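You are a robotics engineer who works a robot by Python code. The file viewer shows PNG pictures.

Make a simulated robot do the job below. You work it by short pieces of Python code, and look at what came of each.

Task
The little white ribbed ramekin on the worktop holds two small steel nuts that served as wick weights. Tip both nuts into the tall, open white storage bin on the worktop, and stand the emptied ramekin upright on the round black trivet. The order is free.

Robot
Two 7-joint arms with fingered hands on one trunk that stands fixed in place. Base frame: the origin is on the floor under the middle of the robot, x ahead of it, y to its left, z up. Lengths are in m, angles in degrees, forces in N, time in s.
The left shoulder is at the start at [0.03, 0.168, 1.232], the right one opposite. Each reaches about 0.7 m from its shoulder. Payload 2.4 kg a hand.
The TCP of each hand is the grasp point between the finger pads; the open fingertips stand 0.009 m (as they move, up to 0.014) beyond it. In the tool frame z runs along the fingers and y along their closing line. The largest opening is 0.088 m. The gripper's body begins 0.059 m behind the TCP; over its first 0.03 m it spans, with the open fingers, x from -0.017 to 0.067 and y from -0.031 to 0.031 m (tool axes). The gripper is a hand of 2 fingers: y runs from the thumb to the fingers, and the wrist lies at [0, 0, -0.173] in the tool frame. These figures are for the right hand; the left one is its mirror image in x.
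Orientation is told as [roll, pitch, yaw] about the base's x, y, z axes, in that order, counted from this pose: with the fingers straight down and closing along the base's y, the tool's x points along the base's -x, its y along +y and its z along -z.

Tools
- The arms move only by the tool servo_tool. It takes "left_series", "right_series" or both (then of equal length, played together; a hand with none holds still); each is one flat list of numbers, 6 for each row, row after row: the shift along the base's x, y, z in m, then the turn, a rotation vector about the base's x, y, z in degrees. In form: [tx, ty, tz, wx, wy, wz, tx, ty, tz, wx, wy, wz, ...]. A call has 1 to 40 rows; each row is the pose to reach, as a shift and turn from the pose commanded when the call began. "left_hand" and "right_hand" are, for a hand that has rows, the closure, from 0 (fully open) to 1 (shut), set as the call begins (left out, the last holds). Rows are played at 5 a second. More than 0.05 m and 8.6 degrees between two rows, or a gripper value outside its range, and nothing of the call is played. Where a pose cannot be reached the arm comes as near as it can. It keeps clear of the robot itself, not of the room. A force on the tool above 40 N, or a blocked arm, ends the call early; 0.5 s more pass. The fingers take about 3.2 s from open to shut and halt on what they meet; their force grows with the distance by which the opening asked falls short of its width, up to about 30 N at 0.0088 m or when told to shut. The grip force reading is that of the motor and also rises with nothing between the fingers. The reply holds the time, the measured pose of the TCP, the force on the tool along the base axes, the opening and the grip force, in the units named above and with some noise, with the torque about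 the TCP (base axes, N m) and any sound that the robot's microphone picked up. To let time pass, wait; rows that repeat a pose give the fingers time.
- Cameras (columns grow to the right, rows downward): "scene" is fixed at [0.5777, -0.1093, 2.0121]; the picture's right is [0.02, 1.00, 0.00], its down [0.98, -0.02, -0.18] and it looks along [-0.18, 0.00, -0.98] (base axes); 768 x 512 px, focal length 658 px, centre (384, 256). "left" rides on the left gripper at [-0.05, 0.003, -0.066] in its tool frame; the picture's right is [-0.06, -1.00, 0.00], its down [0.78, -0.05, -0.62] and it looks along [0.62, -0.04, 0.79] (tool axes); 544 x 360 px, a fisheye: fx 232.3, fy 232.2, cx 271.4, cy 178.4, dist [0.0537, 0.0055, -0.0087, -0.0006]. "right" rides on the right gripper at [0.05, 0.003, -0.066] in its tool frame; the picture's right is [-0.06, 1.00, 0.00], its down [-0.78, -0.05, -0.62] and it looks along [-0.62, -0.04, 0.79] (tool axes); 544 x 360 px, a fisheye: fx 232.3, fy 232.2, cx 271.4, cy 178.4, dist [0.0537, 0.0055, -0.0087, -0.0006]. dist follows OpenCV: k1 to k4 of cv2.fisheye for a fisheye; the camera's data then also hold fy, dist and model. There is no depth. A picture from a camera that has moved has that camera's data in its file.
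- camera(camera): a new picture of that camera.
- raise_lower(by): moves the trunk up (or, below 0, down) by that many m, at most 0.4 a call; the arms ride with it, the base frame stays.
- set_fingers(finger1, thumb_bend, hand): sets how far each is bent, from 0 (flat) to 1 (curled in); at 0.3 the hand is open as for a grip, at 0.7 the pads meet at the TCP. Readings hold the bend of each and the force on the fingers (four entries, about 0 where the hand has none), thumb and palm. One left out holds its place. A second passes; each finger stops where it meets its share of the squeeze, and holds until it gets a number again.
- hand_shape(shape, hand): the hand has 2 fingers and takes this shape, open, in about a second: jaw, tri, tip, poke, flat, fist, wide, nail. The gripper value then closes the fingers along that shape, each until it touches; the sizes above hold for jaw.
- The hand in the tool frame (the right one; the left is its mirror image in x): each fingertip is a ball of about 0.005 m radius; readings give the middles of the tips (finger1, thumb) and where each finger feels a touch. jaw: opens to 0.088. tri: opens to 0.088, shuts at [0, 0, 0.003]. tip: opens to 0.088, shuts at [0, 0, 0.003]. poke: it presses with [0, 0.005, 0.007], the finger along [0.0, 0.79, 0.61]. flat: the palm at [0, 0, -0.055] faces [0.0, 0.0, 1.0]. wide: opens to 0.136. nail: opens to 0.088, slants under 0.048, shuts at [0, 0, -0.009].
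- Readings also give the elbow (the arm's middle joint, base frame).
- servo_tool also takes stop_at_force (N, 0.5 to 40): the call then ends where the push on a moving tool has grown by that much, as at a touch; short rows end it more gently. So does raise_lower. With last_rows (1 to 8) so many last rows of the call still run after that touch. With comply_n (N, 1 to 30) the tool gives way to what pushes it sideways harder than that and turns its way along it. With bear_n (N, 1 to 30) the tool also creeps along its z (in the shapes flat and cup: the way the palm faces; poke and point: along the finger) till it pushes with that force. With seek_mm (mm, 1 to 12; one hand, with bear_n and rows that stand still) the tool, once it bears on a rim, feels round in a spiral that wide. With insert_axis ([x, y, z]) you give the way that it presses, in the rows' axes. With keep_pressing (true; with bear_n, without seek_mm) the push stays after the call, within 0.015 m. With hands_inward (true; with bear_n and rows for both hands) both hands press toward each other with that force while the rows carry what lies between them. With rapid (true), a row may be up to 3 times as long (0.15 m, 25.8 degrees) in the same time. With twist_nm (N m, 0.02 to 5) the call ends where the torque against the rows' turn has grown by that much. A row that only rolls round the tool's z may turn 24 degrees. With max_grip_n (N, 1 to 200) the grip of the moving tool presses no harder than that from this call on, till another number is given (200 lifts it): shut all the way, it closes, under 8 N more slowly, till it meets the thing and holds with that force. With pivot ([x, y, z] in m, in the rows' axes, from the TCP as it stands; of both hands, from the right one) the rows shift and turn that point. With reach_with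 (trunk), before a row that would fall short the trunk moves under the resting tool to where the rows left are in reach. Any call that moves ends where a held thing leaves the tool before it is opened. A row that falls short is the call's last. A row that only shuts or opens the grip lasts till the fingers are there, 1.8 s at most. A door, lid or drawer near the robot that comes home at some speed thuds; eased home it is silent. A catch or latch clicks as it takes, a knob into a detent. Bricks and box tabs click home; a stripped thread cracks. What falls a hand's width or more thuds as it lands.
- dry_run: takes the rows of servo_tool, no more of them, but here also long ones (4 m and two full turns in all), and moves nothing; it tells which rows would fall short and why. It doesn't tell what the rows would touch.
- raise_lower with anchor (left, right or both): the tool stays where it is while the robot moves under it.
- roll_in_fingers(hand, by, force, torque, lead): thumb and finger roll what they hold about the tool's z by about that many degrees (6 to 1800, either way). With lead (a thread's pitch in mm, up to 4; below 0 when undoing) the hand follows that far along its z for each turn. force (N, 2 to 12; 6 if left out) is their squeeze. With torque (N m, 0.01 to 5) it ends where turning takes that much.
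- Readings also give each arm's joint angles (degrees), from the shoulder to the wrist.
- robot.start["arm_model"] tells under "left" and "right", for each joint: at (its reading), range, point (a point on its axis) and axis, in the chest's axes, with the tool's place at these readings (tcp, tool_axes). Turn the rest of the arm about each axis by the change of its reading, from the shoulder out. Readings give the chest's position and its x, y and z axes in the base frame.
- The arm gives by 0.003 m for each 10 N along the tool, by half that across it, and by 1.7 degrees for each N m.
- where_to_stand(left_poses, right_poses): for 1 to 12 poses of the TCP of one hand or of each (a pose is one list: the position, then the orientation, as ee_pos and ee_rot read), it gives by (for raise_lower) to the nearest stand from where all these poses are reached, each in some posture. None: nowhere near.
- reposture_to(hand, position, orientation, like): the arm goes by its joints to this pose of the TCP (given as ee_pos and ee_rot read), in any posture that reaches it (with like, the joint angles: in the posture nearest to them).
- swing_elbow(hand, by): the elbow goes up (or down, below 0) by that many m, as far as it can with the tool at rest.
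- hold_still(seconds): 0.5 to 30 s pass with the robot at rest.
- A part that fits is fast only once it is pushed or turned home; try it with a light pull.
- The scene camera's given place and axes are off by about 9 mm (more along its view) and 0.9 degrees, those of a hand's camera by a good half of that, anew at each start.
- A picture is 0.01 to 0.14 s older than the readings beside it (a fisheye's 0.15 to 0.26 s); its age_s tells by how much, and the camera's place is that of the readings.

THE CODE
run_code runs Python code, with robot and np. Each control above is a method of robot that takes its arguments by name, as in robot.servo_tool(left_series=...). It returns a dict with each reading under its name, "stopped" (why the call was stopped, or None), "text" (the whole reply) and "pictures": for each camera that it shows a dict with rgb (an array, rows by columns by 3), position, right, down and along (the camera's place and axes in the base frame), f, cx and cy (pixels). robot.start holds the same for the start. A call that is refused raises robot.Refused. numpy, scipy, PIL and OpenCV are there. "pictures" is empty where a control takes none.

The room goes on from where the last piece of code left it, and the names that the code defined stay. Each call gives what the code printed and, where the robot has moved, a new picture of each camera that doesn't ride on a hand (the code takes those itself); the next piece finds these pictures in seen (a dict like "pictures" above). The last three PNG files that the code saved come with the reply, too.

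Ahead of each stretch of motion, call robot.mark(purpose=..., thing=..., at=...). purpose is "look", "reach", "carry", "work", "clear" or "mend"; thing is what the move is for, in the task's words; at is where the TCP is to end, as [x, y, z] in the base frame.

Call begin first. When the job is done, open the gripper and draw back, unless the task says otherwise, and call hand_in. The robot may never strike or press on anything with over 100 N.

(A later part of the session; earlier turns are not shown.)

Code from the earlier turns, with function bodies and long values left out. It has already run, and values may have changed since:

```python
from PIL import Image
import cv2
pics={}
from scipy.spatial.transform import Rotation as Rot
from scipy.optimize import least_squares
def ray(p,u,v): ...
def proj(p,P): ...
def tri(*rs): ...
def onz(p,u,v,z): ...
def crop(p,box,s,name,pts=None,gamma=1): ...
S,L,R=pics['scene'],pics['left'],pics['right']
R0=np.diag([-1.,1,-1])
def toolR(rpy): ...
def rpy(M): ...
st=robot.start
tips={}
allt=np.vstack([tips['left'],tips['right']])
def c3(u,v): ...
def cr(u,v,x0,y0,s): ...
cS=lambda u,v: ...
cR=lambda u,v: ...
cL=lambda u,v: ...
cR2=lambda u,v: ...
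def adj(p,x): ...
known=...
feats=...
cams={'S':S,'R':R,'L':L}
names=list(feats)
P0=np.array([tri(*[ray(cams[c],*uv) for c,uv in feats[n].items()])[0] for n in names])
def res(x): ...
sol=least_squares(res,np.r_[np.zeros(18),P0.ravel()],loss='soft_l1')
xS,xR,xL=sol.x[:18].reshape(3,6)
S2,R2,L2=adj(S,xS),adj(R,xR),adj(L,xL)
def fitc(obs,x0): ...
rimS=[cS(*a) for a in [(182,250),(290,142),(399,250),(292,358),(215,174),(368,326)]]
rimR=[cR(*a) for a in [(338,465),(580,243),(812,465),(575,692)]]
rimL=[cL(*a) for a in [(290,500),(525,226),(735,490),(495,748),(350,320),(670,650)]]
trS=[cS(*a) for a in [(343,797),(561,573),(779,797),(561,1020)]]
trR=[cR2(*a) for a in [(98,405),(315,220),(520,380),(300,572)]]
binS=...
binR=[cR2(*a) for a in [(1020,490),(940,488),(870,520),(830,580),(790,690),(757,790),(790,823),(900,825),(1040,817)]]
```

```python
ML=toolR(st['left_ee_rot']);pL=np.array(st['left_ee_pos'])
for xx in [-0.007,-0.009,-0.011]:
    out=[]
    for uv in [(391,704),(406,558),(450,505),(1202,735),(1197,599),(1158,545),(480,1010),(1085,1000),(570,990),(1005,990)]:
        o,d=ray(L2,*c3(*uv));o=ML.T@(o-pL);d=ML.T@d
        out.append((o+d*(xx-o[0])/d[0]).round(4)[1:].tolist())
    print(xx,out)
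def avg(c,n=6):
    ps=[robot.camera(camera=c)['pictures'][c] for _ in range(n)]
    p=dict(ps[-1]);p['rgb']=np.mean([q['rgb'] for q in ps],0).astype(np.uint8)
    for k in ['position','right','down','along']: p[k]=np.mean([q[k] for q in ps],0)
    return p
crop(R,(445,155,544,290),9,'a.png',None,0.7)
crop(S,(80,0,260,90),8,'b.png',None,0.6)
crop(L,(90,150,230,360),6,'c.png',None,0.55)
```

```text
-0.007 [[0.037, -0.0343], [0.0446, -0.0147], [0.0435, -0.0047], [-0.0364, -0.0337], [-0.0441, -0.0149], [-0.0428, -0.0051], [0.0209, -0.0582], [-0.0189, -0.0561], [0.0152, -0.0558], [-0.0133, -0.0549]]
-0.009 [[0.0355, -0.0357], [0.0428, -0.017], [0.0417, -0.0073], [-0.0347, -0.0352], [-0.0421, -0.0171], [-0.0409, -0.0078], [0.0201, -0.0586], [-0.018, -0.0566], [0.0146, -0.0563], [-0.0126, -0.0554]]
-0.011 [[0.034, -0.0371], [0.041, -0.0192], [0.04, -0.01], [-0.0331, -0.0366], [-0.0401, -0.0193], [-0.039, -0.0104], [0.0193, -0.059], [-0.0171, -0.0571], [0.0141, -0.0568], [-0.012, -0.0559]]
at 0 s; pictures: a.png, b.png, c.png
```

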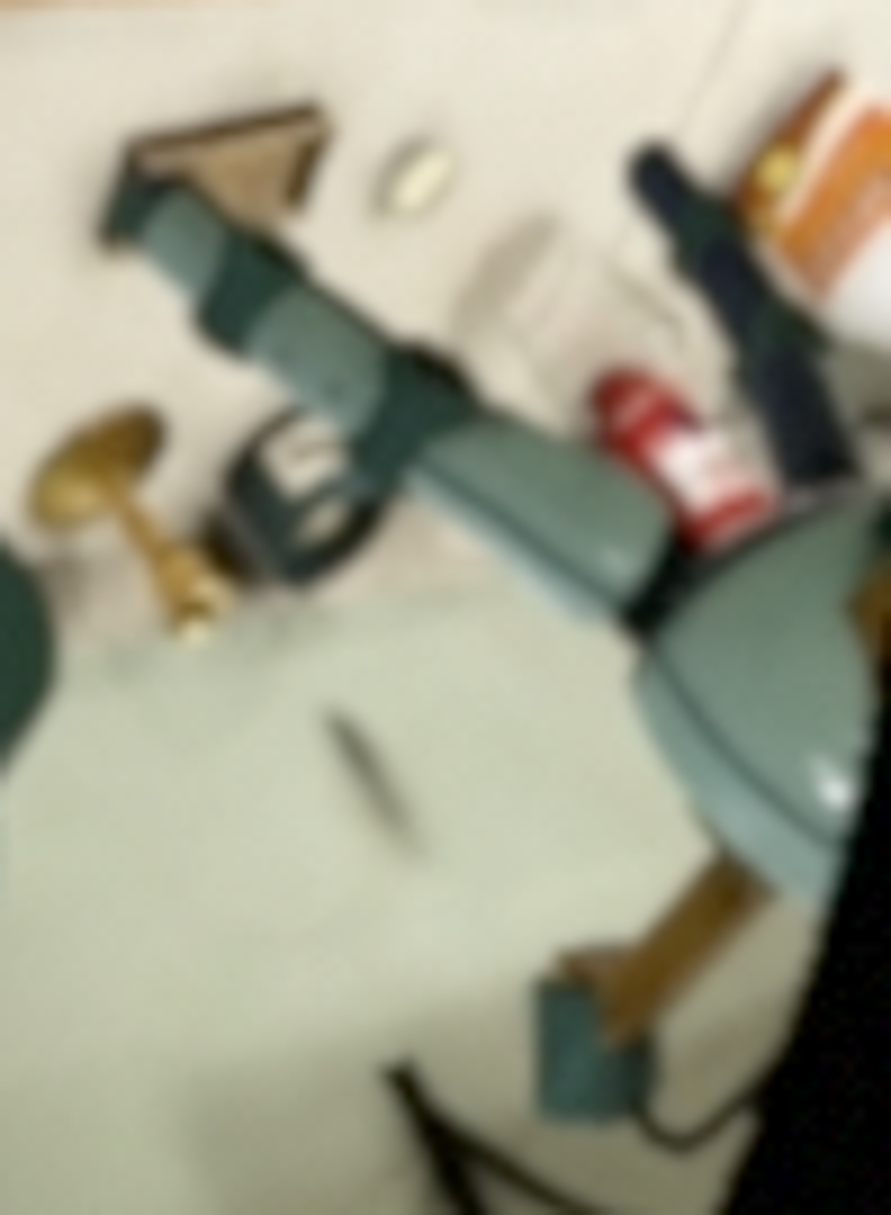

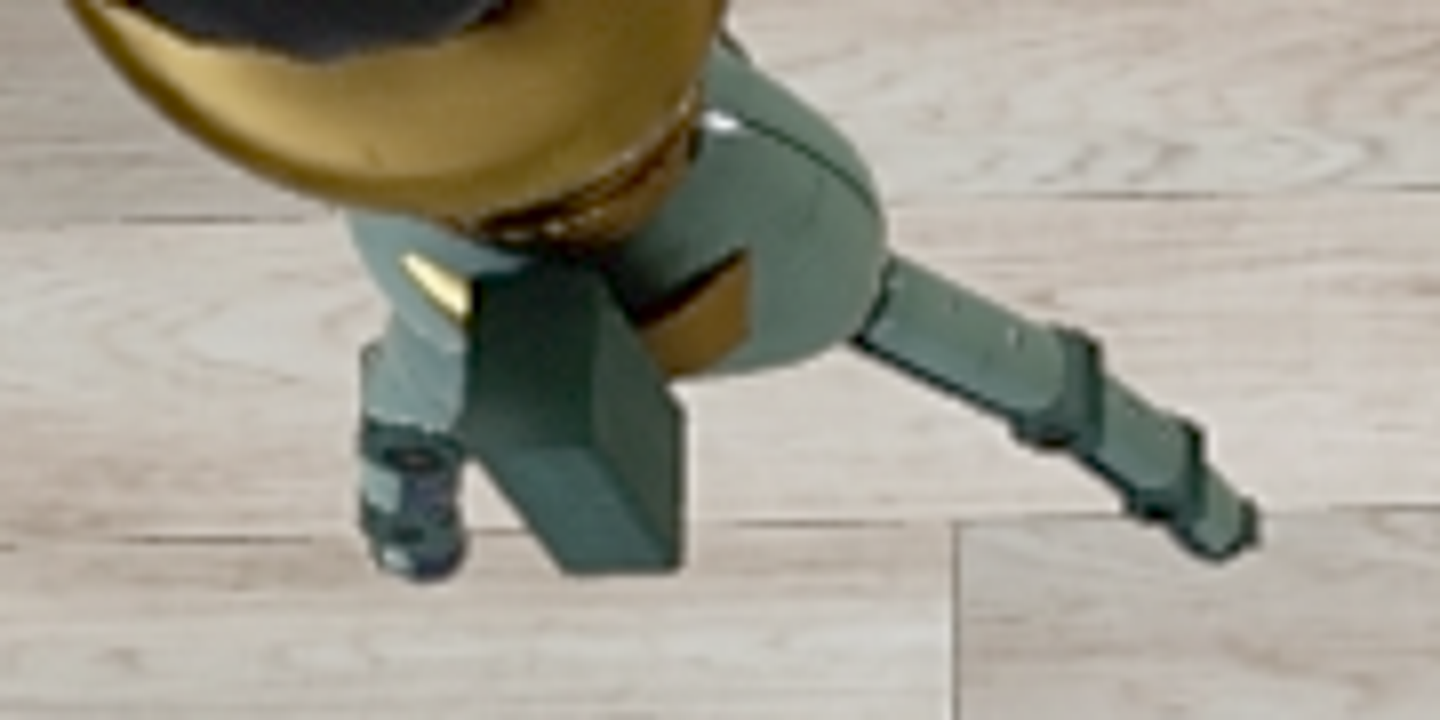

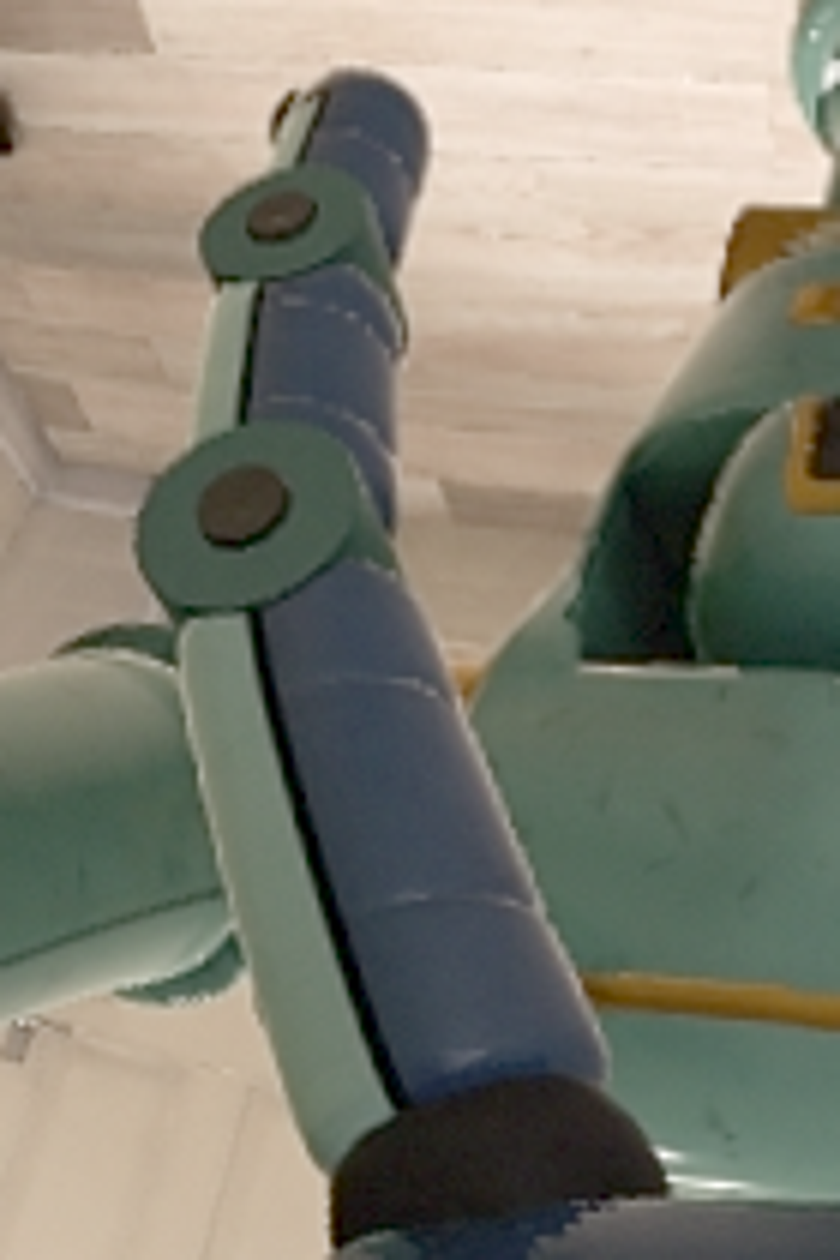

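```python
AM=st['arm_model']['right']
CP=np.array(st['chest position']);CA=np.array(st['chest axes']).T
def fk(q,CP=CP,CA=CA):
    p=np.array(AM['tcp']);M=np.array(AM['tool_axes']).T; pts=np.array(AM['point']).copy()
    for i in range(6,-1,-1):
        a=np.array(AM['axis'][i]);Rr=Rot.from_rotvec(a/np.linalg.norm(a)*np.radians(q[i]-AM['at'][i])).as_matrix();o=np.array(AM['point'][i])
        p=o+Rr@(p-o);M=Rr@M;pts[i+1:]=o+(pts[i+1:]-o)@Rr.T
    return CP+CA@p,CA@M,CP+pts@CA.T
print(fk(st['right_joint angles'])[0],rpy(fk(st['right_joint angles'])[1]))
def rv(ax,d): return Rot.from_rotvec(np.array(ax,float)/np.linalg.norm(ax)*np.radians(d)).as_matrix()
X,Y,Z=np.eye(3)
def ik(p,M,q0,el=None):
    lo,hi=np.array(AM['range']).T
    def f(q):
        a,B,pts=fk(q)
        r=np.r_[(a-p)*1000,Rot.from_matrix(B@M.T).as_rotvec(degrees=True)*3,(q-q0)*.003]
        if el is not None: r=np.r_[r,(pts[3]-el)*5]
        return r
    s=least_squares(f,np.clip(q0,lo+.1,hi-.1),bounds=(lo,hi));return s.x,np.abs(s.fun[:6]).max(),fk(s.x)[2][3]
# block on the hand
for uv in [(146,55.6),(158,71)]:
    o,d=ray(S2,*uv);print('block',o+d*(-0.2898-o[1])/d[1]-st['right_ee_pos'])
th=np.radians(np.arange(0,360,6))
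def circ(c,r): return np.array(c)+r*np.c_[np.cos(th),np.sin(th),0*th]
mod=np.vstack([circ([.3947,-.3547,.9517],.045),circ([.3947,-.3547,.912],.041)])
crop(L,(380,15,480,105),12,'a.png',proj(L2,mod),.7)
crop(R,(200,60,300,130),12,'b.png',proj(R2,mod),.7)
crop(S,(180,220,270,305),12,'c.png',proj(S2,mod),.7)
Mg=rv(Y,-45)@R0
q=np.array(st['right_joint angles'])
seq=[([.33,-.31,1.2],rv(Y,-25)@R0),([.33,-.31,1.02],Mg),([.395,-.312,.937],Mg),([.42,-.28,1.15],Mg),([.57,-.05,1.2],rv(Z,20)@rv(Y,-60)@R0@rv(Z,30)),([.58,-.03,1.22],rv(Z,20)@rv(Y,-75)@R0@rv(Z,80)),([.58,-.03,1.22],rv(Z,20)@rv(Y,-92)@R0@rv(Z,140)),([.58,-.03,1.22],rv(Z,20)@rv(Y,-75)@R0@rv(Z,80)),([.6,-.21,1.18],Mg),([.619,-.207,.95],Mg)]
for p,M in seq:
    q,e,el=ik(np.array(p),M,q,np.array([.15,-.4,1.05]));print(p,q.round(),round(e,2),el.round(3))
p0=np.array(st['right_ee_pos']);M0=toolR(st['right_ee_rot'])
rows=[np.r_[np.array(p)-p0,Rot.from_matrix(M@M0.T).as_rotvec(degrees=True)] for p,M in seq]
print(robot.dry_run(right_series=np.ravel(rows).tolist())['text'])
```

```text
[ 0.2692256  -0.28886844  1.40600141] [-0.07909403 -0.0747997  -0.1332412 ]
block [0.03766431 0.         0.09504342]
block [0.03703588 0.         0.06470105]
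[0.33, -0.31, 1.2] [-63.  93.  95. 123. -88.  94. 127.] 0.0 [ 0.068 -0.437  1.251]
[0.33, -0.31, 1.02] [ -21.   45.   25.  137. -138.   71.  109.] 0.0 [-0.02  -0.368  1.055]
[0.395, -0.312, 0.937] [  -6.   58.   -8.  114. -149.   49.  123.] 0.0 [ 0.037 -0.395  1.082]
[0.42, -0.28, 1.15] [  34.   48.   -0.  124. -133.  100.  115.] 0.0 [ 0.149 -0.368  1.09 ]
[0.57, -0.05, 1.2] [  72.   23.  -46.   90. -143.   70.  148.] 0.0 [ 0.277 -0.255  1.158]
[0.58, -0.03, 1.22] [  55.   -0.  -15.   91. -164.   66.  172.] 5.4 [ 0.261 -0.159  1.087]
[0.58, -0.03, 1.22] [  45.  -23.   15.   88. -144.   45.  172.] 28.5 [ 0.22  -0.069  1.064]
[0.58, -0.03, 1.22] [  55.   -0.  -15.   91. -164.   66.  172.] 5.4 [ 0.261 -0.159  1.087]
[0.6, -0.21, 1.18] [  76.   29.  -40.   71. -140.   81.  112.] 0.01 [ 0.271 -0.285  1.181]
[0.619, -0.207, 0.95] [  60.   25.  -54.   50. -143.   44.  116.] 0.01 [ 0.254 -0.26   1.107]
right hand would fall short: row 6, 7, 8 (row 6: joint 5, 7 at its end (1 is at the shoulder); short by 0.003 m and 4.0 degrees; another posture of the arm reaches the last pose; with reach_with the robot looks for a place from which the rows are in reach)
right fingertips at the last pose, as now bent (base frame): [[0.62, -0.157, 0.948], [0.619, -0.255, 0.949]]
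at 0 s; pictures: scene, a.png, b.png, c.png
```

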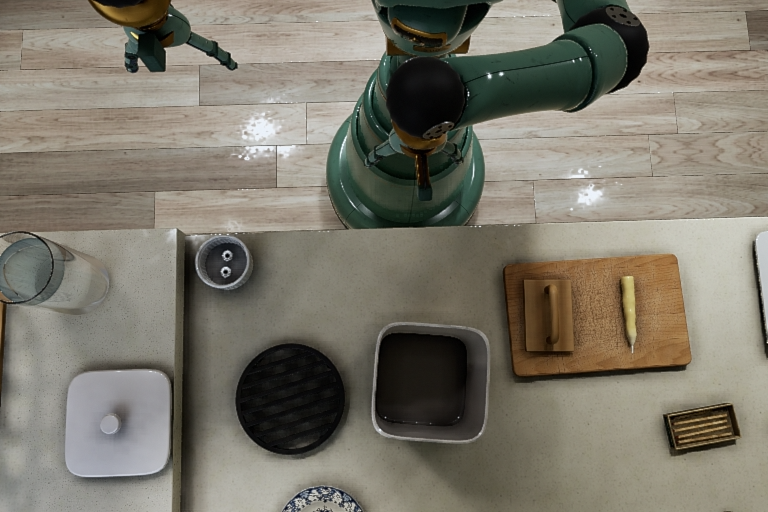

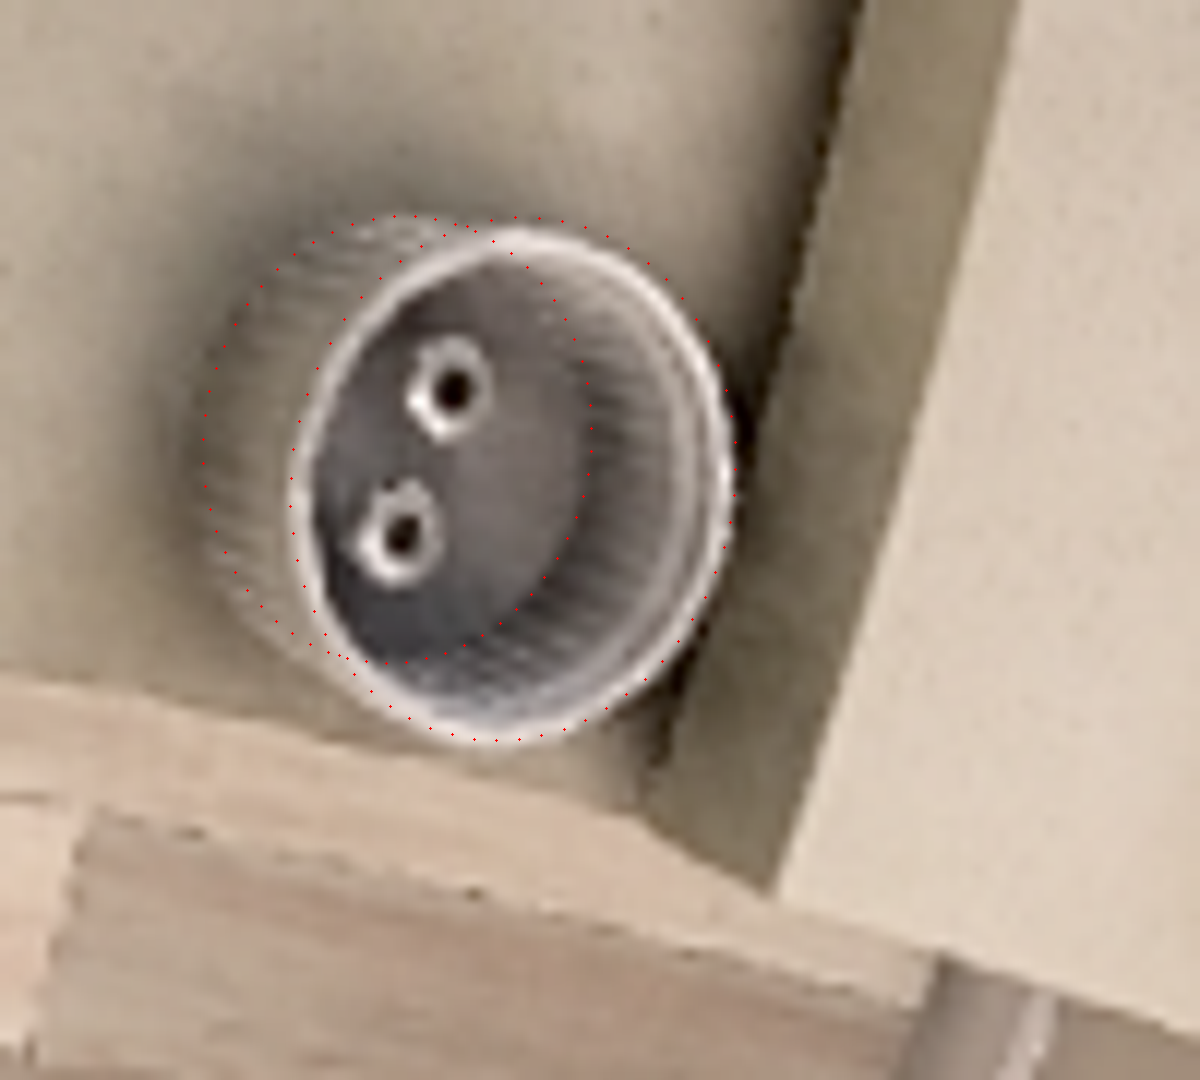

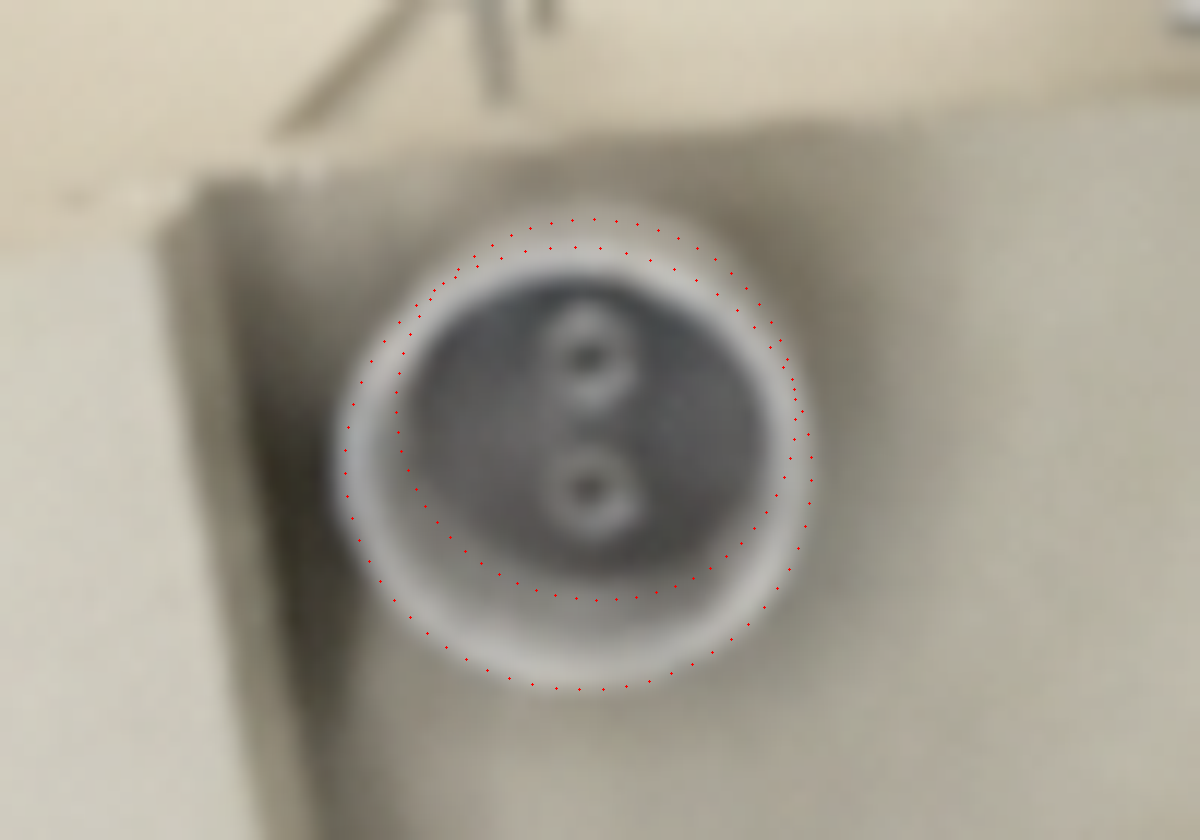

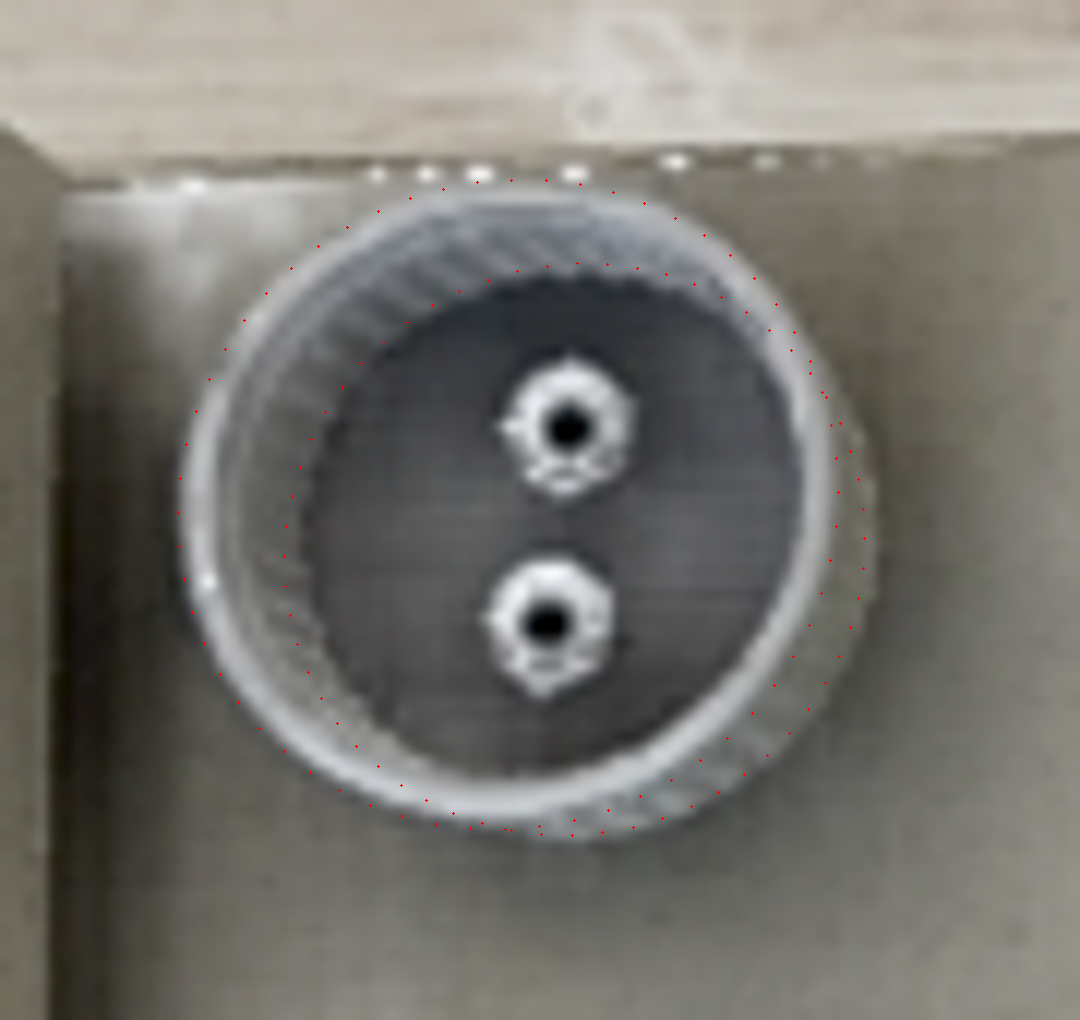

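```python
from scipy.interpolate import CubicSpline, PchipInterpolator
cmd={'p':p0.copy(),'M':R0.copy()}
def mkrows(poses): return np.array([np.r_[np.array(p)-cmd['p'],Rot.from_matrix(M@cmd['M'].T).as_rotvec(degrees=True)] for p,M in poses])
def steps(poses):
    P=[(cmd['p'],cmd['M'])]+list(poses)
    return max(np.linalg.norm(np.array(a[0])-b[0]) for a,b in zip(P,P[1:])),max(np.degrees(Rot.from_matrix(a[1]@b[1].T).magnitude()) for a,b in zip(P,P[1:]))
def show(r): print('\n'.join(l for l in r['text'].split('\n') if not l.startswith('left_')),'\nstopped:',r['stopped'])
def play(poses,**kw):
    r=robot.servo_tool(right_series=mkrows(poses).ravel().tolist(),**kw)
    if r['stopped'] is None: cmd['p'],cmd['M']=np.array(poses[-1][0]),poses[-1][1]
    else: cmd['p'],cmd['M']=np.array(r['right_ee_pos']),toolR(r['right_ee_rot'])
    show(r);return r
sm=lambda s:s*s*(3-2*s)
def slerp(A,B,s): return Rot.from_rotvec(Rot.from_matrix(B@A.T).as_rotvec()*s).as_matrix()@A
def line(pa,Ma,pb,Mb,n): return [(pa+(pb-pa)*sm(i/n),slerp(Ma,Mb,sm(i/n))) for i in range(1,n+1)]
C=np.array([.3942,-.3547]);ZT=.911;ZR=.952
psi=-28
Mg=rv(Z,psi)@rv(Y,-45)@R0
tdir=rv(Z,psi)@X;cdir=rv(Z,psi)@Y
pg=np.r_[C,.936]-cdir*.0415-tdir*.002
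pre=pg+Z*.05-tdir*.02
app=line(p0,R0,pre,Mg,16);print(pg,pre,steps(app))
def pourM(T,head,lipang=35):
    l=np.cos(np.radians(lipang))*cdir+np.sin(np.radians(lipang))*tdir
    Q=rv(np.cross(Z,l),T);z=(Q@Mg)[:,2]
    return rv(Z,head-np.degrees(np.arctan2(z[1],z[0])))@Q
ram=np.vstack([circ(np.r_[C,ZR],.045),circ(np.r_[C,ZT],.0425)])-pg
seq=app[1::2]+[(pg,Mg),(pg+Z*.08,Mg),(np.array([.47,-.27,1.16]),pourM(0,-10)@Mg)]
for T in [20,45,70,90,110,130,90,45]:
    Q=pourM(T,10);w=ram@Q.T;lip=w[:60][w[:60,2].argmin()]
    p=np.r_[np.array([.605,-.04])-lip[:2],1.142-w[:,2].min()]
    seq.append((p,Q@Mg));print(T,p.round(3),(Q@Z).round(2),(Q@Mg)[:,2].round(2))
pt=pg+np.array([.6187-C[0],-.2495-C[1],.012])
seq+=[(np.r_[pt[:2],1.15],Mg),(pt,Mg)]
q=np.array(st['right_joint angles'])
def segd(P,a,b):
    s=np.clip((P-a)@(b-a)/((b-a)@(b-a)),0,1);return np.linalg.norm(P-a-s*(b-a))
for p,M in seq:
    q,e,el=ik(np.array(p),M,q,np.array([.15,-.45,1.1]));w=p-.173*M[:,2];print(p.round(3),q.round(),round(e,2),el.round(3),w.round(3),round(segd(tips['left'][1],el,w),3))
print(robot.dry_run(right_series=mkrows(seq).ravel().tolist())['text'])
```

```text
[ 0.37295103 -0.39040338  0.936     ] [ 0.35529208 -0.38101395  0.986     ] (np.float64(0.04070197882116966), np.float64(4.906773932416763))
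20 [ 0.625 -0.122  1.192] [0.02 0.34 0.94] [ 0.59  0.1  -0.8 ]
45 [ 0.66  -0.086  1.215] [-0.36  0.61  0.71] [ 0.61  0.11 -0.79]
70 [ 0.654 -0.047  1.223] [-0.74  0.58  0.34] [ 0.77  0.14 -0.62]
90 [ 0.631 -0.026  1.222] [-0.87  0.49 -0.  ] [ 0.9   0.16 -0.41]
110 [ 0.605 -0.013  1.223] [-0.85  0.41 -0.34] [ 0.98  0.17 -0.14]
130 [ 5.800e-01 -1.000e-03  1.214e+00] [-0.69  0.33 -0.64] [0.97 0.17 0.14]
90 [ 0.631 -0.026  1.222] [-0.87  0.49 -0.  ] [ 0.9   0.16 -0.41]
45 [ 0.66  -0.086  1.215] [-0.36  0.61  0.71] [ 0.61  0.11 -0.79]
[ 0.277 -0.294  1.387] [ -1. 134.  35.  83. -45. 115. 111.] 0.01 [ 0.064 -0.35   1.43 ] [ 0.271 -0.292  1.56 ] 0.312
[ 0.286 -0.304  1.339] [-10. 119.  53.  96. -59. 115. 125.] 0.01 [ 0.079 -0.395  1.373] [ 0.265 -0.298  1.511] 0.283
[ 0.299 -0.319  1.272] [-41. 103.  85. 112. -76. 115. 134.] 0.0 [ 0.093 -0.425  1.294] [ 0.258 -0.305  1.44 ] 0.25
[ 0.314 -0.335  1.195] [-66.  92.  98. 124. -92. 101. 138.] 0.0 [ 0.063 -0.437  1.248] [ 0.252 -0.312  1.355] 0.231
[ 0.329 -0.352  1.119] [  12.   58.   20.  131. -127.  112.  128.] 0.0 [ 0.079 -0.402  1.101] [ 0.248 -0.317  1.267] 0.242
[ 0.342 -0.367  1.051] [ -10.   59.   20.  131. -140.   88.  135.] 0.0 [ 0.027 -0.405  1.098] [ 0.246 -0.321  1.188] 0.275
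[ 0.352 -0.377  1.004] [ -22.   68.   13.  126. -151.   69.  152.] 0.0 [ 0.015 -0.421  1.132] [ 0.247 -0.323  1.13 ] 0.308
[ 0.355 -0.381  0.986] [ -23.   72.    7.  124. -157.   63.  161.] 0.0 [ 0.022 -0.427  1.148] [ 0.247 -0.324  1.108] 0.323
[ 0.373 -0.39   0.936] [  -1.   75.  -24.  113. -163.   54.  170.] 0.0 [ 0.05  -0.426  1.149] [ 0.265 -0.333  1.058] 0.359
[ 0.373 -0.39   1.016] [ -14.   68.    9.  122. -150.   69.  150.] 0.0 [ 0.029 -0.42   1.129] [ 0.265 -0.333  1.138] 0.305
[ 0.47 -0.27  1.16] [  55.   54.  -30.  113. -136.   93.  133.] 0.0 [ 0.182 -0.378  1.148] [ 0.35  -0.249  1.282] 0.147
[ 0.625 -0.122  1.192] [  93.   15.  -59.   44. -122.   76.   76.] 0.01 [ 0.298 -0.215  1.249] [ 0.523 -0.14   1.331] 0.094
[ 0.66  -0.086  1.215] [ 102.   -2.  -60.   12. -120.   64.   23.] 10.26 [ 0.294 -0.136  1.289] [ 0.555 -0.105  1.351] 0.028
[ 0.654 -0.047  1.223] [  96.    5.  -63.   38. -128.   61.   12.] 0.02 [ 0.301 -0.169  1.259] [ 0.52  -0.07   1.331] 0.052
[ 0.631 -0.026  1.222] [  86.   15.  -64.   67. -148.   58.   17.] 0.01 [ 0.298 -0.214  1.214] [ 0.475 -0.054  1.292] 0.079
[ 0.605 -0.013  1.223] [ 107.   21. -108.   84. -164.   48.   59.] 0.07 [ 0.286 -0.24   1.288] [ 0.436 -0.042  1.247] 0.063
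[ 5.800e-01 -1.000e-03  1.214e+00] [ 126.   -2. -147.   89. -164.   63.   95.] 18.69 [ 0.267 -0.142  1.363] [ 0.412 -0.031  1.189] 0.041
[ 0.631 -0.026  1.222] [  88.   16.  -67.   67. -146.   56.   19.] 0.01 [ 0.298 -0.217  1.221] [ 0.475 -0.054  1.292] 0.077
[ 0.66  -0.086  1.215] [ 102.   -2.  -62.   12. -118.   64.   23.] 10.26 [ 0.294 -0.136  1.289] [ 0.555 -0.105  1.351] 0.028
[ 0.597 -0.285  1.15 ] [ 100.    7. -147.    2.  -52.   64.  117.] 31.05 [ 0.301 -0.188  1.244] [ 0.489 -0.228  1.272] 0.115
[ 0.597 -0.285  0.948] [  75.    7. -147.    2.  -61.   36.  132.] 21.77 [ 0.282 -0.186  1.129] [ 0.489 -0.228  1.07 ] 0.221
right hand would fall short: row 7, 8, 9, 10, 13, 14, 17, 18, 19, 20 (row 7: joint 7 at its end (1 is at the shoulder); short by 0.009 m and 1.0 degrees; another posture of the arm reaches the last pose; with reach_with the robot looks for a place from which the rows are in reach)
right fingertips at the last pose, as now bent (base frame): [[0.621, -0.243, 0.946], [0.575, -0.329, 0.947]]
at 0 s; pictures: scene
```

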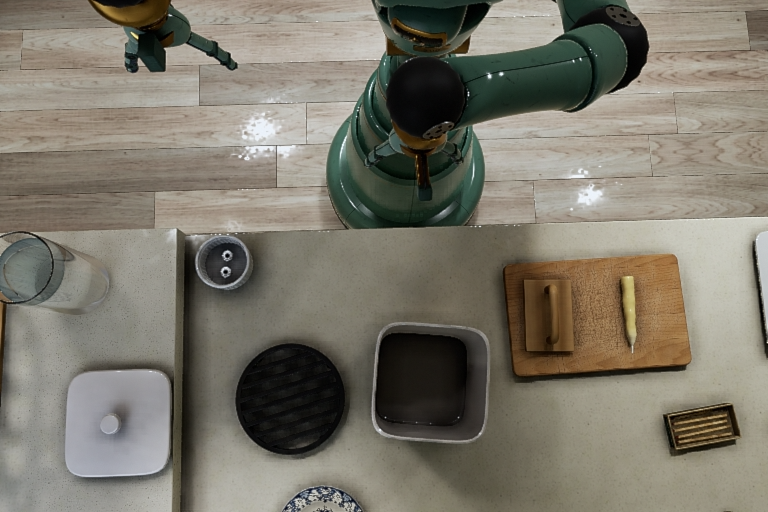

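```python
def ori(head,pitch,roll): return rv(Z,head)@rv(Y,-(90-pitch))@R0@rv(Z,-roll)
way=pg+Z*.14-tdir*.03
qs=np.array(st['right_joint angles'])
qa,e,el=ik(way,Mg,np.array([0,45,20,128,-135,85,130.]),np.array([.05,-.35,1.03]));print(qa.round(),e,el)
qb=qa.copy();qb[4]+=180;qb[5]*=-1;qb[6]-=180
for qq in (qa,qb):
    for s in np.linspace(0,1,7):
        a,B,pts=fk(qs+(qq-qs)*s);print(a.round(3),B[:,2].round(2),pts[3].round(2))
    print()
ramT=ram@Mg
seq=[(way,Mg),(pre,Mg),(pg,Mg),(pg+Z*.08,Mg),(np.array([.47,-.27,1.16]),ori(-5,45,0))]
pour=[]
for s in np.linspace(0,1,8):
    M=ori(12+42*s,45-53*s,140*s);w=ramT@M.T;cen=w[:60].mean(0)
    tgt=np.array([.6,-.035])+np.array([-.04,-.09])*max(0,1-s/.6)**2
    p=np.r_[tgt-cen[:2],1.142-w[:,2].min()];pour.append((p,M));print(round(s,2),(M@Mg.T@Z).round(2),(p+w[:60][w[:60,2].argmin()]).round(3))
seq+=pour+pour[-2:1:-1]+[(np.array([.59,-.2,1.18]),ori(0,42,10)),(np.r_[pt[:2],1.1],Mg),(pt,Mg)]
for qq in (qa,qb):
  q=qq.copy()
  for p,M in seq:
    q,e,el=ik(np.array(p),M,q,np.array([.1,-.37,1.03]));w=p-.173*M[:,2];print(p.round(3),q.round(),round(e,2),el.round(3),w.round(3),round(segd(tips['left'][1],el,w),3))
  print()
print(robot.dry_run(right_series=mkrows(seq).ravel().tolist())['text'])
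```

```text
[   2.   41.   25.  133. -153.   98.  121.] 0.00013871346322858106 [ 0.05254174 -0.35251745  1.03291778]
[ 0.269 -0.289  1.406] [ 0. -0. -1.] [ 0.05 -0.31  1.46]
[ 0.28  -0.362  1.334] [-0.01 -0.06 -1.  ] [ 0.05 -0.37  1.41]
[ 0.293 -0.407  1.255] [ 0.04 -0.13 -0.99] [ 0.05 -0.42  1.34]
[ 0.31  -0.424  1.183] [ 0.15 -0.19 -0.97] [ 0.06 -0.44  1.26]
[ 0.328 -0.418  1.125] [ 0.31 -0.23 -0.92] [ 0.06 -0.43  1.17]
[ 0.343 -0.398  1.089] [ 0.48 -0.26 -0.83] [ 0.05 -0.4   1.1 ]
[ 0.346 -0.376  1.076] [ 0.62 -0.33 -0.71] [ 0.05 -0.35  1.03]

[ 0.269 -0.289  1.406] [ 0. -0. -1.] [ 0.05 -0.31  1.46]
[ 0.351 -0.261  1.375] [ 0.4   0.52 -0.76] [ 0.05 -0.37  1.41]
[ 0.404 -0.26   1.399] [ 0.68  0.72 -0.16] [ 0.05 -0.42  1.34]
[ 0.432 -0.322  1.407] [0.85 0.4  0.33] [ 0.06 -0.44  1.26]
[ 0.438 -0.403  1.34 ] [ 0.94 -0.14  0.32] [ 0.06 -0.43  1.17]
[ 0.412 -0.43   1.206] [ 0.88 -0.45 -0.16] [ 0.05 -0.4   1.1 ]
[ 0.346 -0.376  1.076] [ 0.62 -0.33 -0.71] [ 0.05 -0.35  1.03]

0.0 [-0.  0.  1.] [ 0.543 -0.083  1.183]
0.14 [-0.22  0.18  0.96] [ 0.542 -0.062  1.181]
0.29 [-0.5   0.28  0.82] [ 0.557 -0.04   1.174]
0.43 [-0.76  0.27  0.6 ] [ 0.572 -0.033  1.164]
0.57 [-0.94  0.18  0.3 ] [ 0.586 -0.034  1.152]
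0.71 [-1.    0.04 -0.03] [ 0.602 -0.034  1.142]
0.86 [-0.93 -0.11 -0.36] [ 0.616 -0.035  1.142]
1.0 [-0.73 -0.24 -0.63] [ 0.628 -0.028  1.142]
[ 0.346 -0.376  1.076] [   3.   39.   25.  133. -154.   99.  119.] 0.0 [ 0.056 -0.346  1.028] [ 0.238 -0.319  1.198] 0.271
[ 0.355 -0.381  0.986] [ -11.   40.   17.  124. -161.   76.  127.] 0.0 [ 0.01 -0.35  1.03] [ 0.247 -0.324  1.108] 0.323
[ 0.373 -0.39   0.936] [ -10.   45.    7.  113. -164.   64.  134.] 0.0 [ 0.016 -0.361  1.04 ] [ 0.265 -0.333  1.058] 0.359
[ 0.373 -0.39   1.016] [  -3.   41.   18.  122. -158.   82.  123.] 0.0 [ 0.039 -0.351  1.031] [ 0.265 -0.333  1.138] 0.305
[ 0.47 -0.27  1.16] [  47.   42.  -12.  113. -142.  100.  117.] 0.0 [ 0.194 -0.344  1.103] [ 0.348 -0.259  1.282] 0.158
[ 0.567 -0.166  1.167] [  67.   29.  -33.   85. -137.   85.  107.] 0.01 [ 0.261 -0.286  1.149] [ 0.447 -0.191  1.289] 0.129
[ 0.599 -0.126  1.189] [  72.   25.  -38.   77. -136.   73.   83.] 0.01 [ 0.276 -0.265  1.165] [ 0.468 -0.168  1.294] 0.123
[ 0.621 -0.089  1.21 ] [  76.   21.  -40.   70. -132.   62.   57.] 0.01 [ 0.285 -0.247  1.176] [ 0.484 -0.15   1.296] 0.118
[ 0.63  -0.06   1.224] [  76.   18.  -41.   66. -127.   52.   31.] 0.01 [ 0.288 -0.236  1.179] [ 0.492 -0.14   1.29 ] 0.118
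[ 0.627 -0.04   1.23 ] [  74.   19.  -42.   67. -120.   43.    4.] 0.01 [ 0.286 -0.237  1.169] [ 0.492 -0.138  1.274] 0.126
[ 0.615 -0.029  1.228] [  70.   20.  -41.   70. -109.   35.  -27.] 0.01 [ 0.279 -0.245  1.152] [ 0.487 -0.144  1.25 ] 0.141
[ 0.599 -0.021  1.226] [ 66.  22. -41.  72. -92.  30. -63.] 0.01 [ 0.271 -0.251  1.136] [ 0.483 -0.15   1.225] 0.157
[ 0.584 -0.017  1.214] [  62.   22.  -40.   71.  -66.   28. -109.] 0.01 [ 0.263 -0.252  1.118] [ 0.483 -0.156  1.19 ] 0.182
[ 0.599 -0.021  1.226] [ 67.  22. -42.  72. -91.  29. -63.] 0.01 [ 0.271 -0.252  1.138] [ 0.483 -0.15   1.225] 0.157
[ 0.615 -0.029  1.228] [  70.   20.  -41.   70. -109.   35.  -27.] 0.01 [ 0.279 -0.245  1.152] [ 0.487 -0.144  1.25 ] 0.141
[ 0.627 -0.04   1.23 ] [  74.   19.  -41.   67. -120.   44.    4.] 0.01 [ 0.286 -0.237  1.169] [ 0.492 -0.138  1.274] 0.126
[ 0.63  -0.06   1.224] [  76.   18.  -41.   66. -127.   52.   31.] 0.01 [ 0.288 -0.236  1.178] [ 0.492 -0.14   1.29 ] 0.118
[ 0.621 -0.089  1.21 ] [  75.   21.  -40.   70. -132.   62.   57.] 0.01 [ 0.285 -0.246  1.176] [ 0.484 -0.15   1.296] 0.118
[ 0.59 -0.2   1.18] [  71.   28.  -34.   79. -145.   83.  103.] 0.01 [ 0.266 -0.283  1.161] [ 0.461 -0.2    1.296] 0.139
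[ 0.597 -0.285  1.1  ] [  65.   28.  -35.   68. -162.   81.  132.] 0.01 [ 0.259 -0.282  1.139] [ 0.489 -0.228  1.222] 0.197
[ 0.597 -0.285  0.948] [  56.   27.  -48.   53. -164.   57.  145.] 0.01 [ 0.244 -0.272  1.098] [ 0.489 -0.228  1.07 ] 0.277

[ 0.346 -0.376  1.076] [  3.  39.  25. 133.  26. -99. -61.] 0.0 [ 0.056 -0.346  1.028] [ 0.238 -0.319  1.198] 0.271
[ 0.355 -0.381  0.986] [-11.  40.  17. 124.  19. -76. -53.] 0.0 [ 0.01 -0.35  1.03] [ 0.247 -0.324  1.108] 0.323
[ 0.373 -0.39   0.936] [-10.  45.   7. 113.  16. -64. -46.] 0.0 [ 0.016 -0.361  1.04 ] [ 0.265 -0.333  1.058] 0.359
[ 0.373 -0.39   1.016] [ -3.  41.  18. 122.  22. -82. -58.] 0.0 [ 0.039 -0.351  1.031] [ 0.265 -0.333  1.138] 0.305
[ 0.47 -0.27  1.16] [  47.   42.  -12.  113.   38. -100.  -63.] 0.0 [ 0.194 -0.344  1.103] [ 0.348 -0.259  1.282] 0.158
[ 0.567 -0.166  1.167] [ 67.  29. -33.  85.  43. -85. -73.] 0.01 [ 0.261 -0.286  1.149] [ 0.447 -0.191  1.289] 0.129
[ 0.599 -0.126  1.189] [ 72.  25. -38.  77.  44. -73. -97.] 0.01 [ 0.276 -0.265  1.165] [ 0.468 -0.168  1.294] 0.123
[ 0.621 -0.089  1.21 ] [  76.   21.  -40.   70.   48.  -62. -123.] 0.01 [ 0.285 -0.247  1.176] [ 0.484 -0.15   1.296] 0.118
[ 0.63  -0.06   1.224] [  76.   18.  -41.   66.   53.  -52. -149.] 0.01 [ 0.288 -0.236  1.179] [ 0.492 -0.14   1.29 ] 0.118
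[ 0.627 -0.04   1.23 ] [  79.   22.  -52.   67.   66.  -38. -172.] 0.01 [ 0.285 -0.251  1.186] [ 0.492 -0.138  1.274] 0.125
[ 0.615 -0.029  1.228] [ 103.   29. -105.   70.   -5.    4.  -83.] 0.01 [ 0.276 -0.278  1.271] [ 0.487 -0.144  1.25 ] 0.121
[ 0.599 -0.021  1.226] [ 69.  24. -46.  72. -87.  26. -63.] 0.0 [ 0.272 -0.259  1.146] [ 0.483 -0.15   1.225] 0.156
[ 0.584 -0.017  1.214] [  62.   22.  -40.   71.  -65.   28. -110.] 0.01 [ 0.263 -0.253  1.118] [ 0.483 -0.156  1.19 ] 0.182
[ 0.599 -0.021  1.226] [ 67.  22. -42.  72. -91.  29. -63.] 0.01 [ 0.271 -0.252  1.138] [ 0.483 -0.15   1.225] 0.157
[ 0.615 -0.029  1.228] [  70.   20.  -41.   70. -109.   35.  -27.] 0.01 [ 0.279 -0.245  1.152] [ 0.487 -0.144  1.25 ] 0.141
[ 0.627 -0.04   1.23 ] [  74.   19.  -41.   67. -120.   44.    4.] 0.01 [ 0.286 -0.237  1.169] [ 0.492 -0.138  1.274] 0.126
[ 0.63  -0.06   1.224] [  76.   18.  -41.   66. -127.   52.   31.] 0.01 [ 0.288 -0.236  1.178] [ 0.492 -0.14   1.29 ] 0.118
[ 0.621 -0.089  1.21 ] [  75.   21.  -40.   70. -132.   62.   57.] 0.01 [ 0.285 -0.246  1.176] [ 0.484 -0.15   1.296] 0.118
[ 0.59 -0.2   1.18] [  71.   28.  -34.   79. -145.   83.  103.] 0.01 [ 0.266 -0.283  1.161] [ 0.461 -0.2    1.296] 0.139
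[ 0.597 -0.285  1.1  ] [  65.   28.  -35.   68. -162.   81.  132.] 0.01 [ 0.259 -0.282  1.139] [ 0.489 -0.228  1.222] 0.197
[ 0.597 -0.285  0.948] [  56.   27.  -48.   53. -164.   57.  145.] 0.01 [ 0.244 -0.272  1.098] [ 0.489 -0.228  1.07 ] 0.277

right hand would fall short: row 2, 3, 4, 13, 14 (row 2: joint 3, 7 at its end (1 is at the shoulder); short by 0.021 m and 0.0 degrees; another posture of the arm reaches the last pose; with reach_with the robot looks for a place from which the rows are in reach)
right fingertips at the last pose, as now bent (base frame): [[0.621, -0.243, 0.946], [0.575, -0.329, 0.947]]
at 0 s; pictures: scene
```

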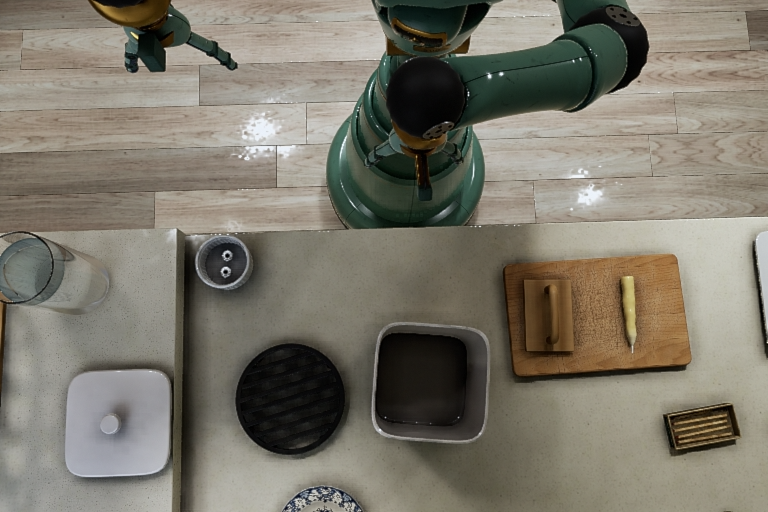

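```python
psi=-23;phi=48
Mg=ori(psi,phi,0);tdir=rv(Z,psi)@X;cdir=rv(Z,psi)@Y
pg=np.r_[C,.936]-cdir*.0415-tdir*.002
way=pg+Z*.13-tdir*.04
qa,e,el=ik(way,Mg,np.array([0,45,20,128,-135,85,130.]),np.array([.05,-.37,1.05]));print(qa.round(),e,el)
print(ik(pg,Mg,qa,np.array([.05,-.37,1.05])))
robot.mark(purpose='reach',thing='ramekin',at=pg.round(3).tolist())
r=robot.reposture_to(hand='right',position=way.tolist(),orientation=rpy(Mg).tolist(),like=qa.tolist());show(r)
print(way,rpy(Mg))
cmd['p'],cmd['M']=way.copy(),Mg.copy()
Ra=adj(avg('right'),xR)
mod=np.vstack([circ(np.r_[C,ZR],.0445),circ(np.r_[C,ZT],.0425)])
crop(Ra,(0,0,544,360),3,'a.png',proj(Ra,mod))
```

```text
[  -4.   45.   28.  132. -145.   95.  120.] 0.00047295600728412953 [ 0.03360192 -0.36664555  1.04577601]
(array([  -9.45822052,   46.98854581,    8.16673917,  110.52483308,
       -155.7349323 ,   62.98106866,  126.81026992]), np.float64(0.0007367968880105556), array([ 0.01990876, -0.36835055,  1.04789113]))
time_s: 3.7
right_ee_pos: [0.3394, -0.3768, 1.0666]
right_ee_rot: [-0.1, -42.0, -23.1]
right_ft_force: [-0.5, -0.6, 0.3]
right_wrist_torque: [0.01, 0.02, -0.02]
right_width: 0.0881
right_grip_force: 0.0
right_shape: jaw
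right_bend: [0.3, 0.3]
right_finger forces: [0.0, 0.0, 0.0, 0.0, 0.2, 0.1]
right_fingertips: [[-0.0002, 0.0492, 0.0031], [-0.001, -0.0494, 0.0029]]
right_joint angles: [-10.7, 51.9, 27.9, 132.9, -141.6, 89.4, 127.3]
right_elbow: [0.0185, -0.3866, 1.0718]
trunk travel left (down, up): [-0.461, 0.389]
chest position: [0.0138, -0.0017, 1.2322]
chest axes: [[0.9991, 0.0001, -0.0435], [0.0, 1.0, 0.0016], [0.0435, -0.0016, 0.9991]] 
stopped: None
[ 0.33932345 -0.37649024  1.066     ] [ 1.59027734e-15 -4.20000000e+01 -2.30000000e+01]
at 4 s; pictures: scene, a.png
```

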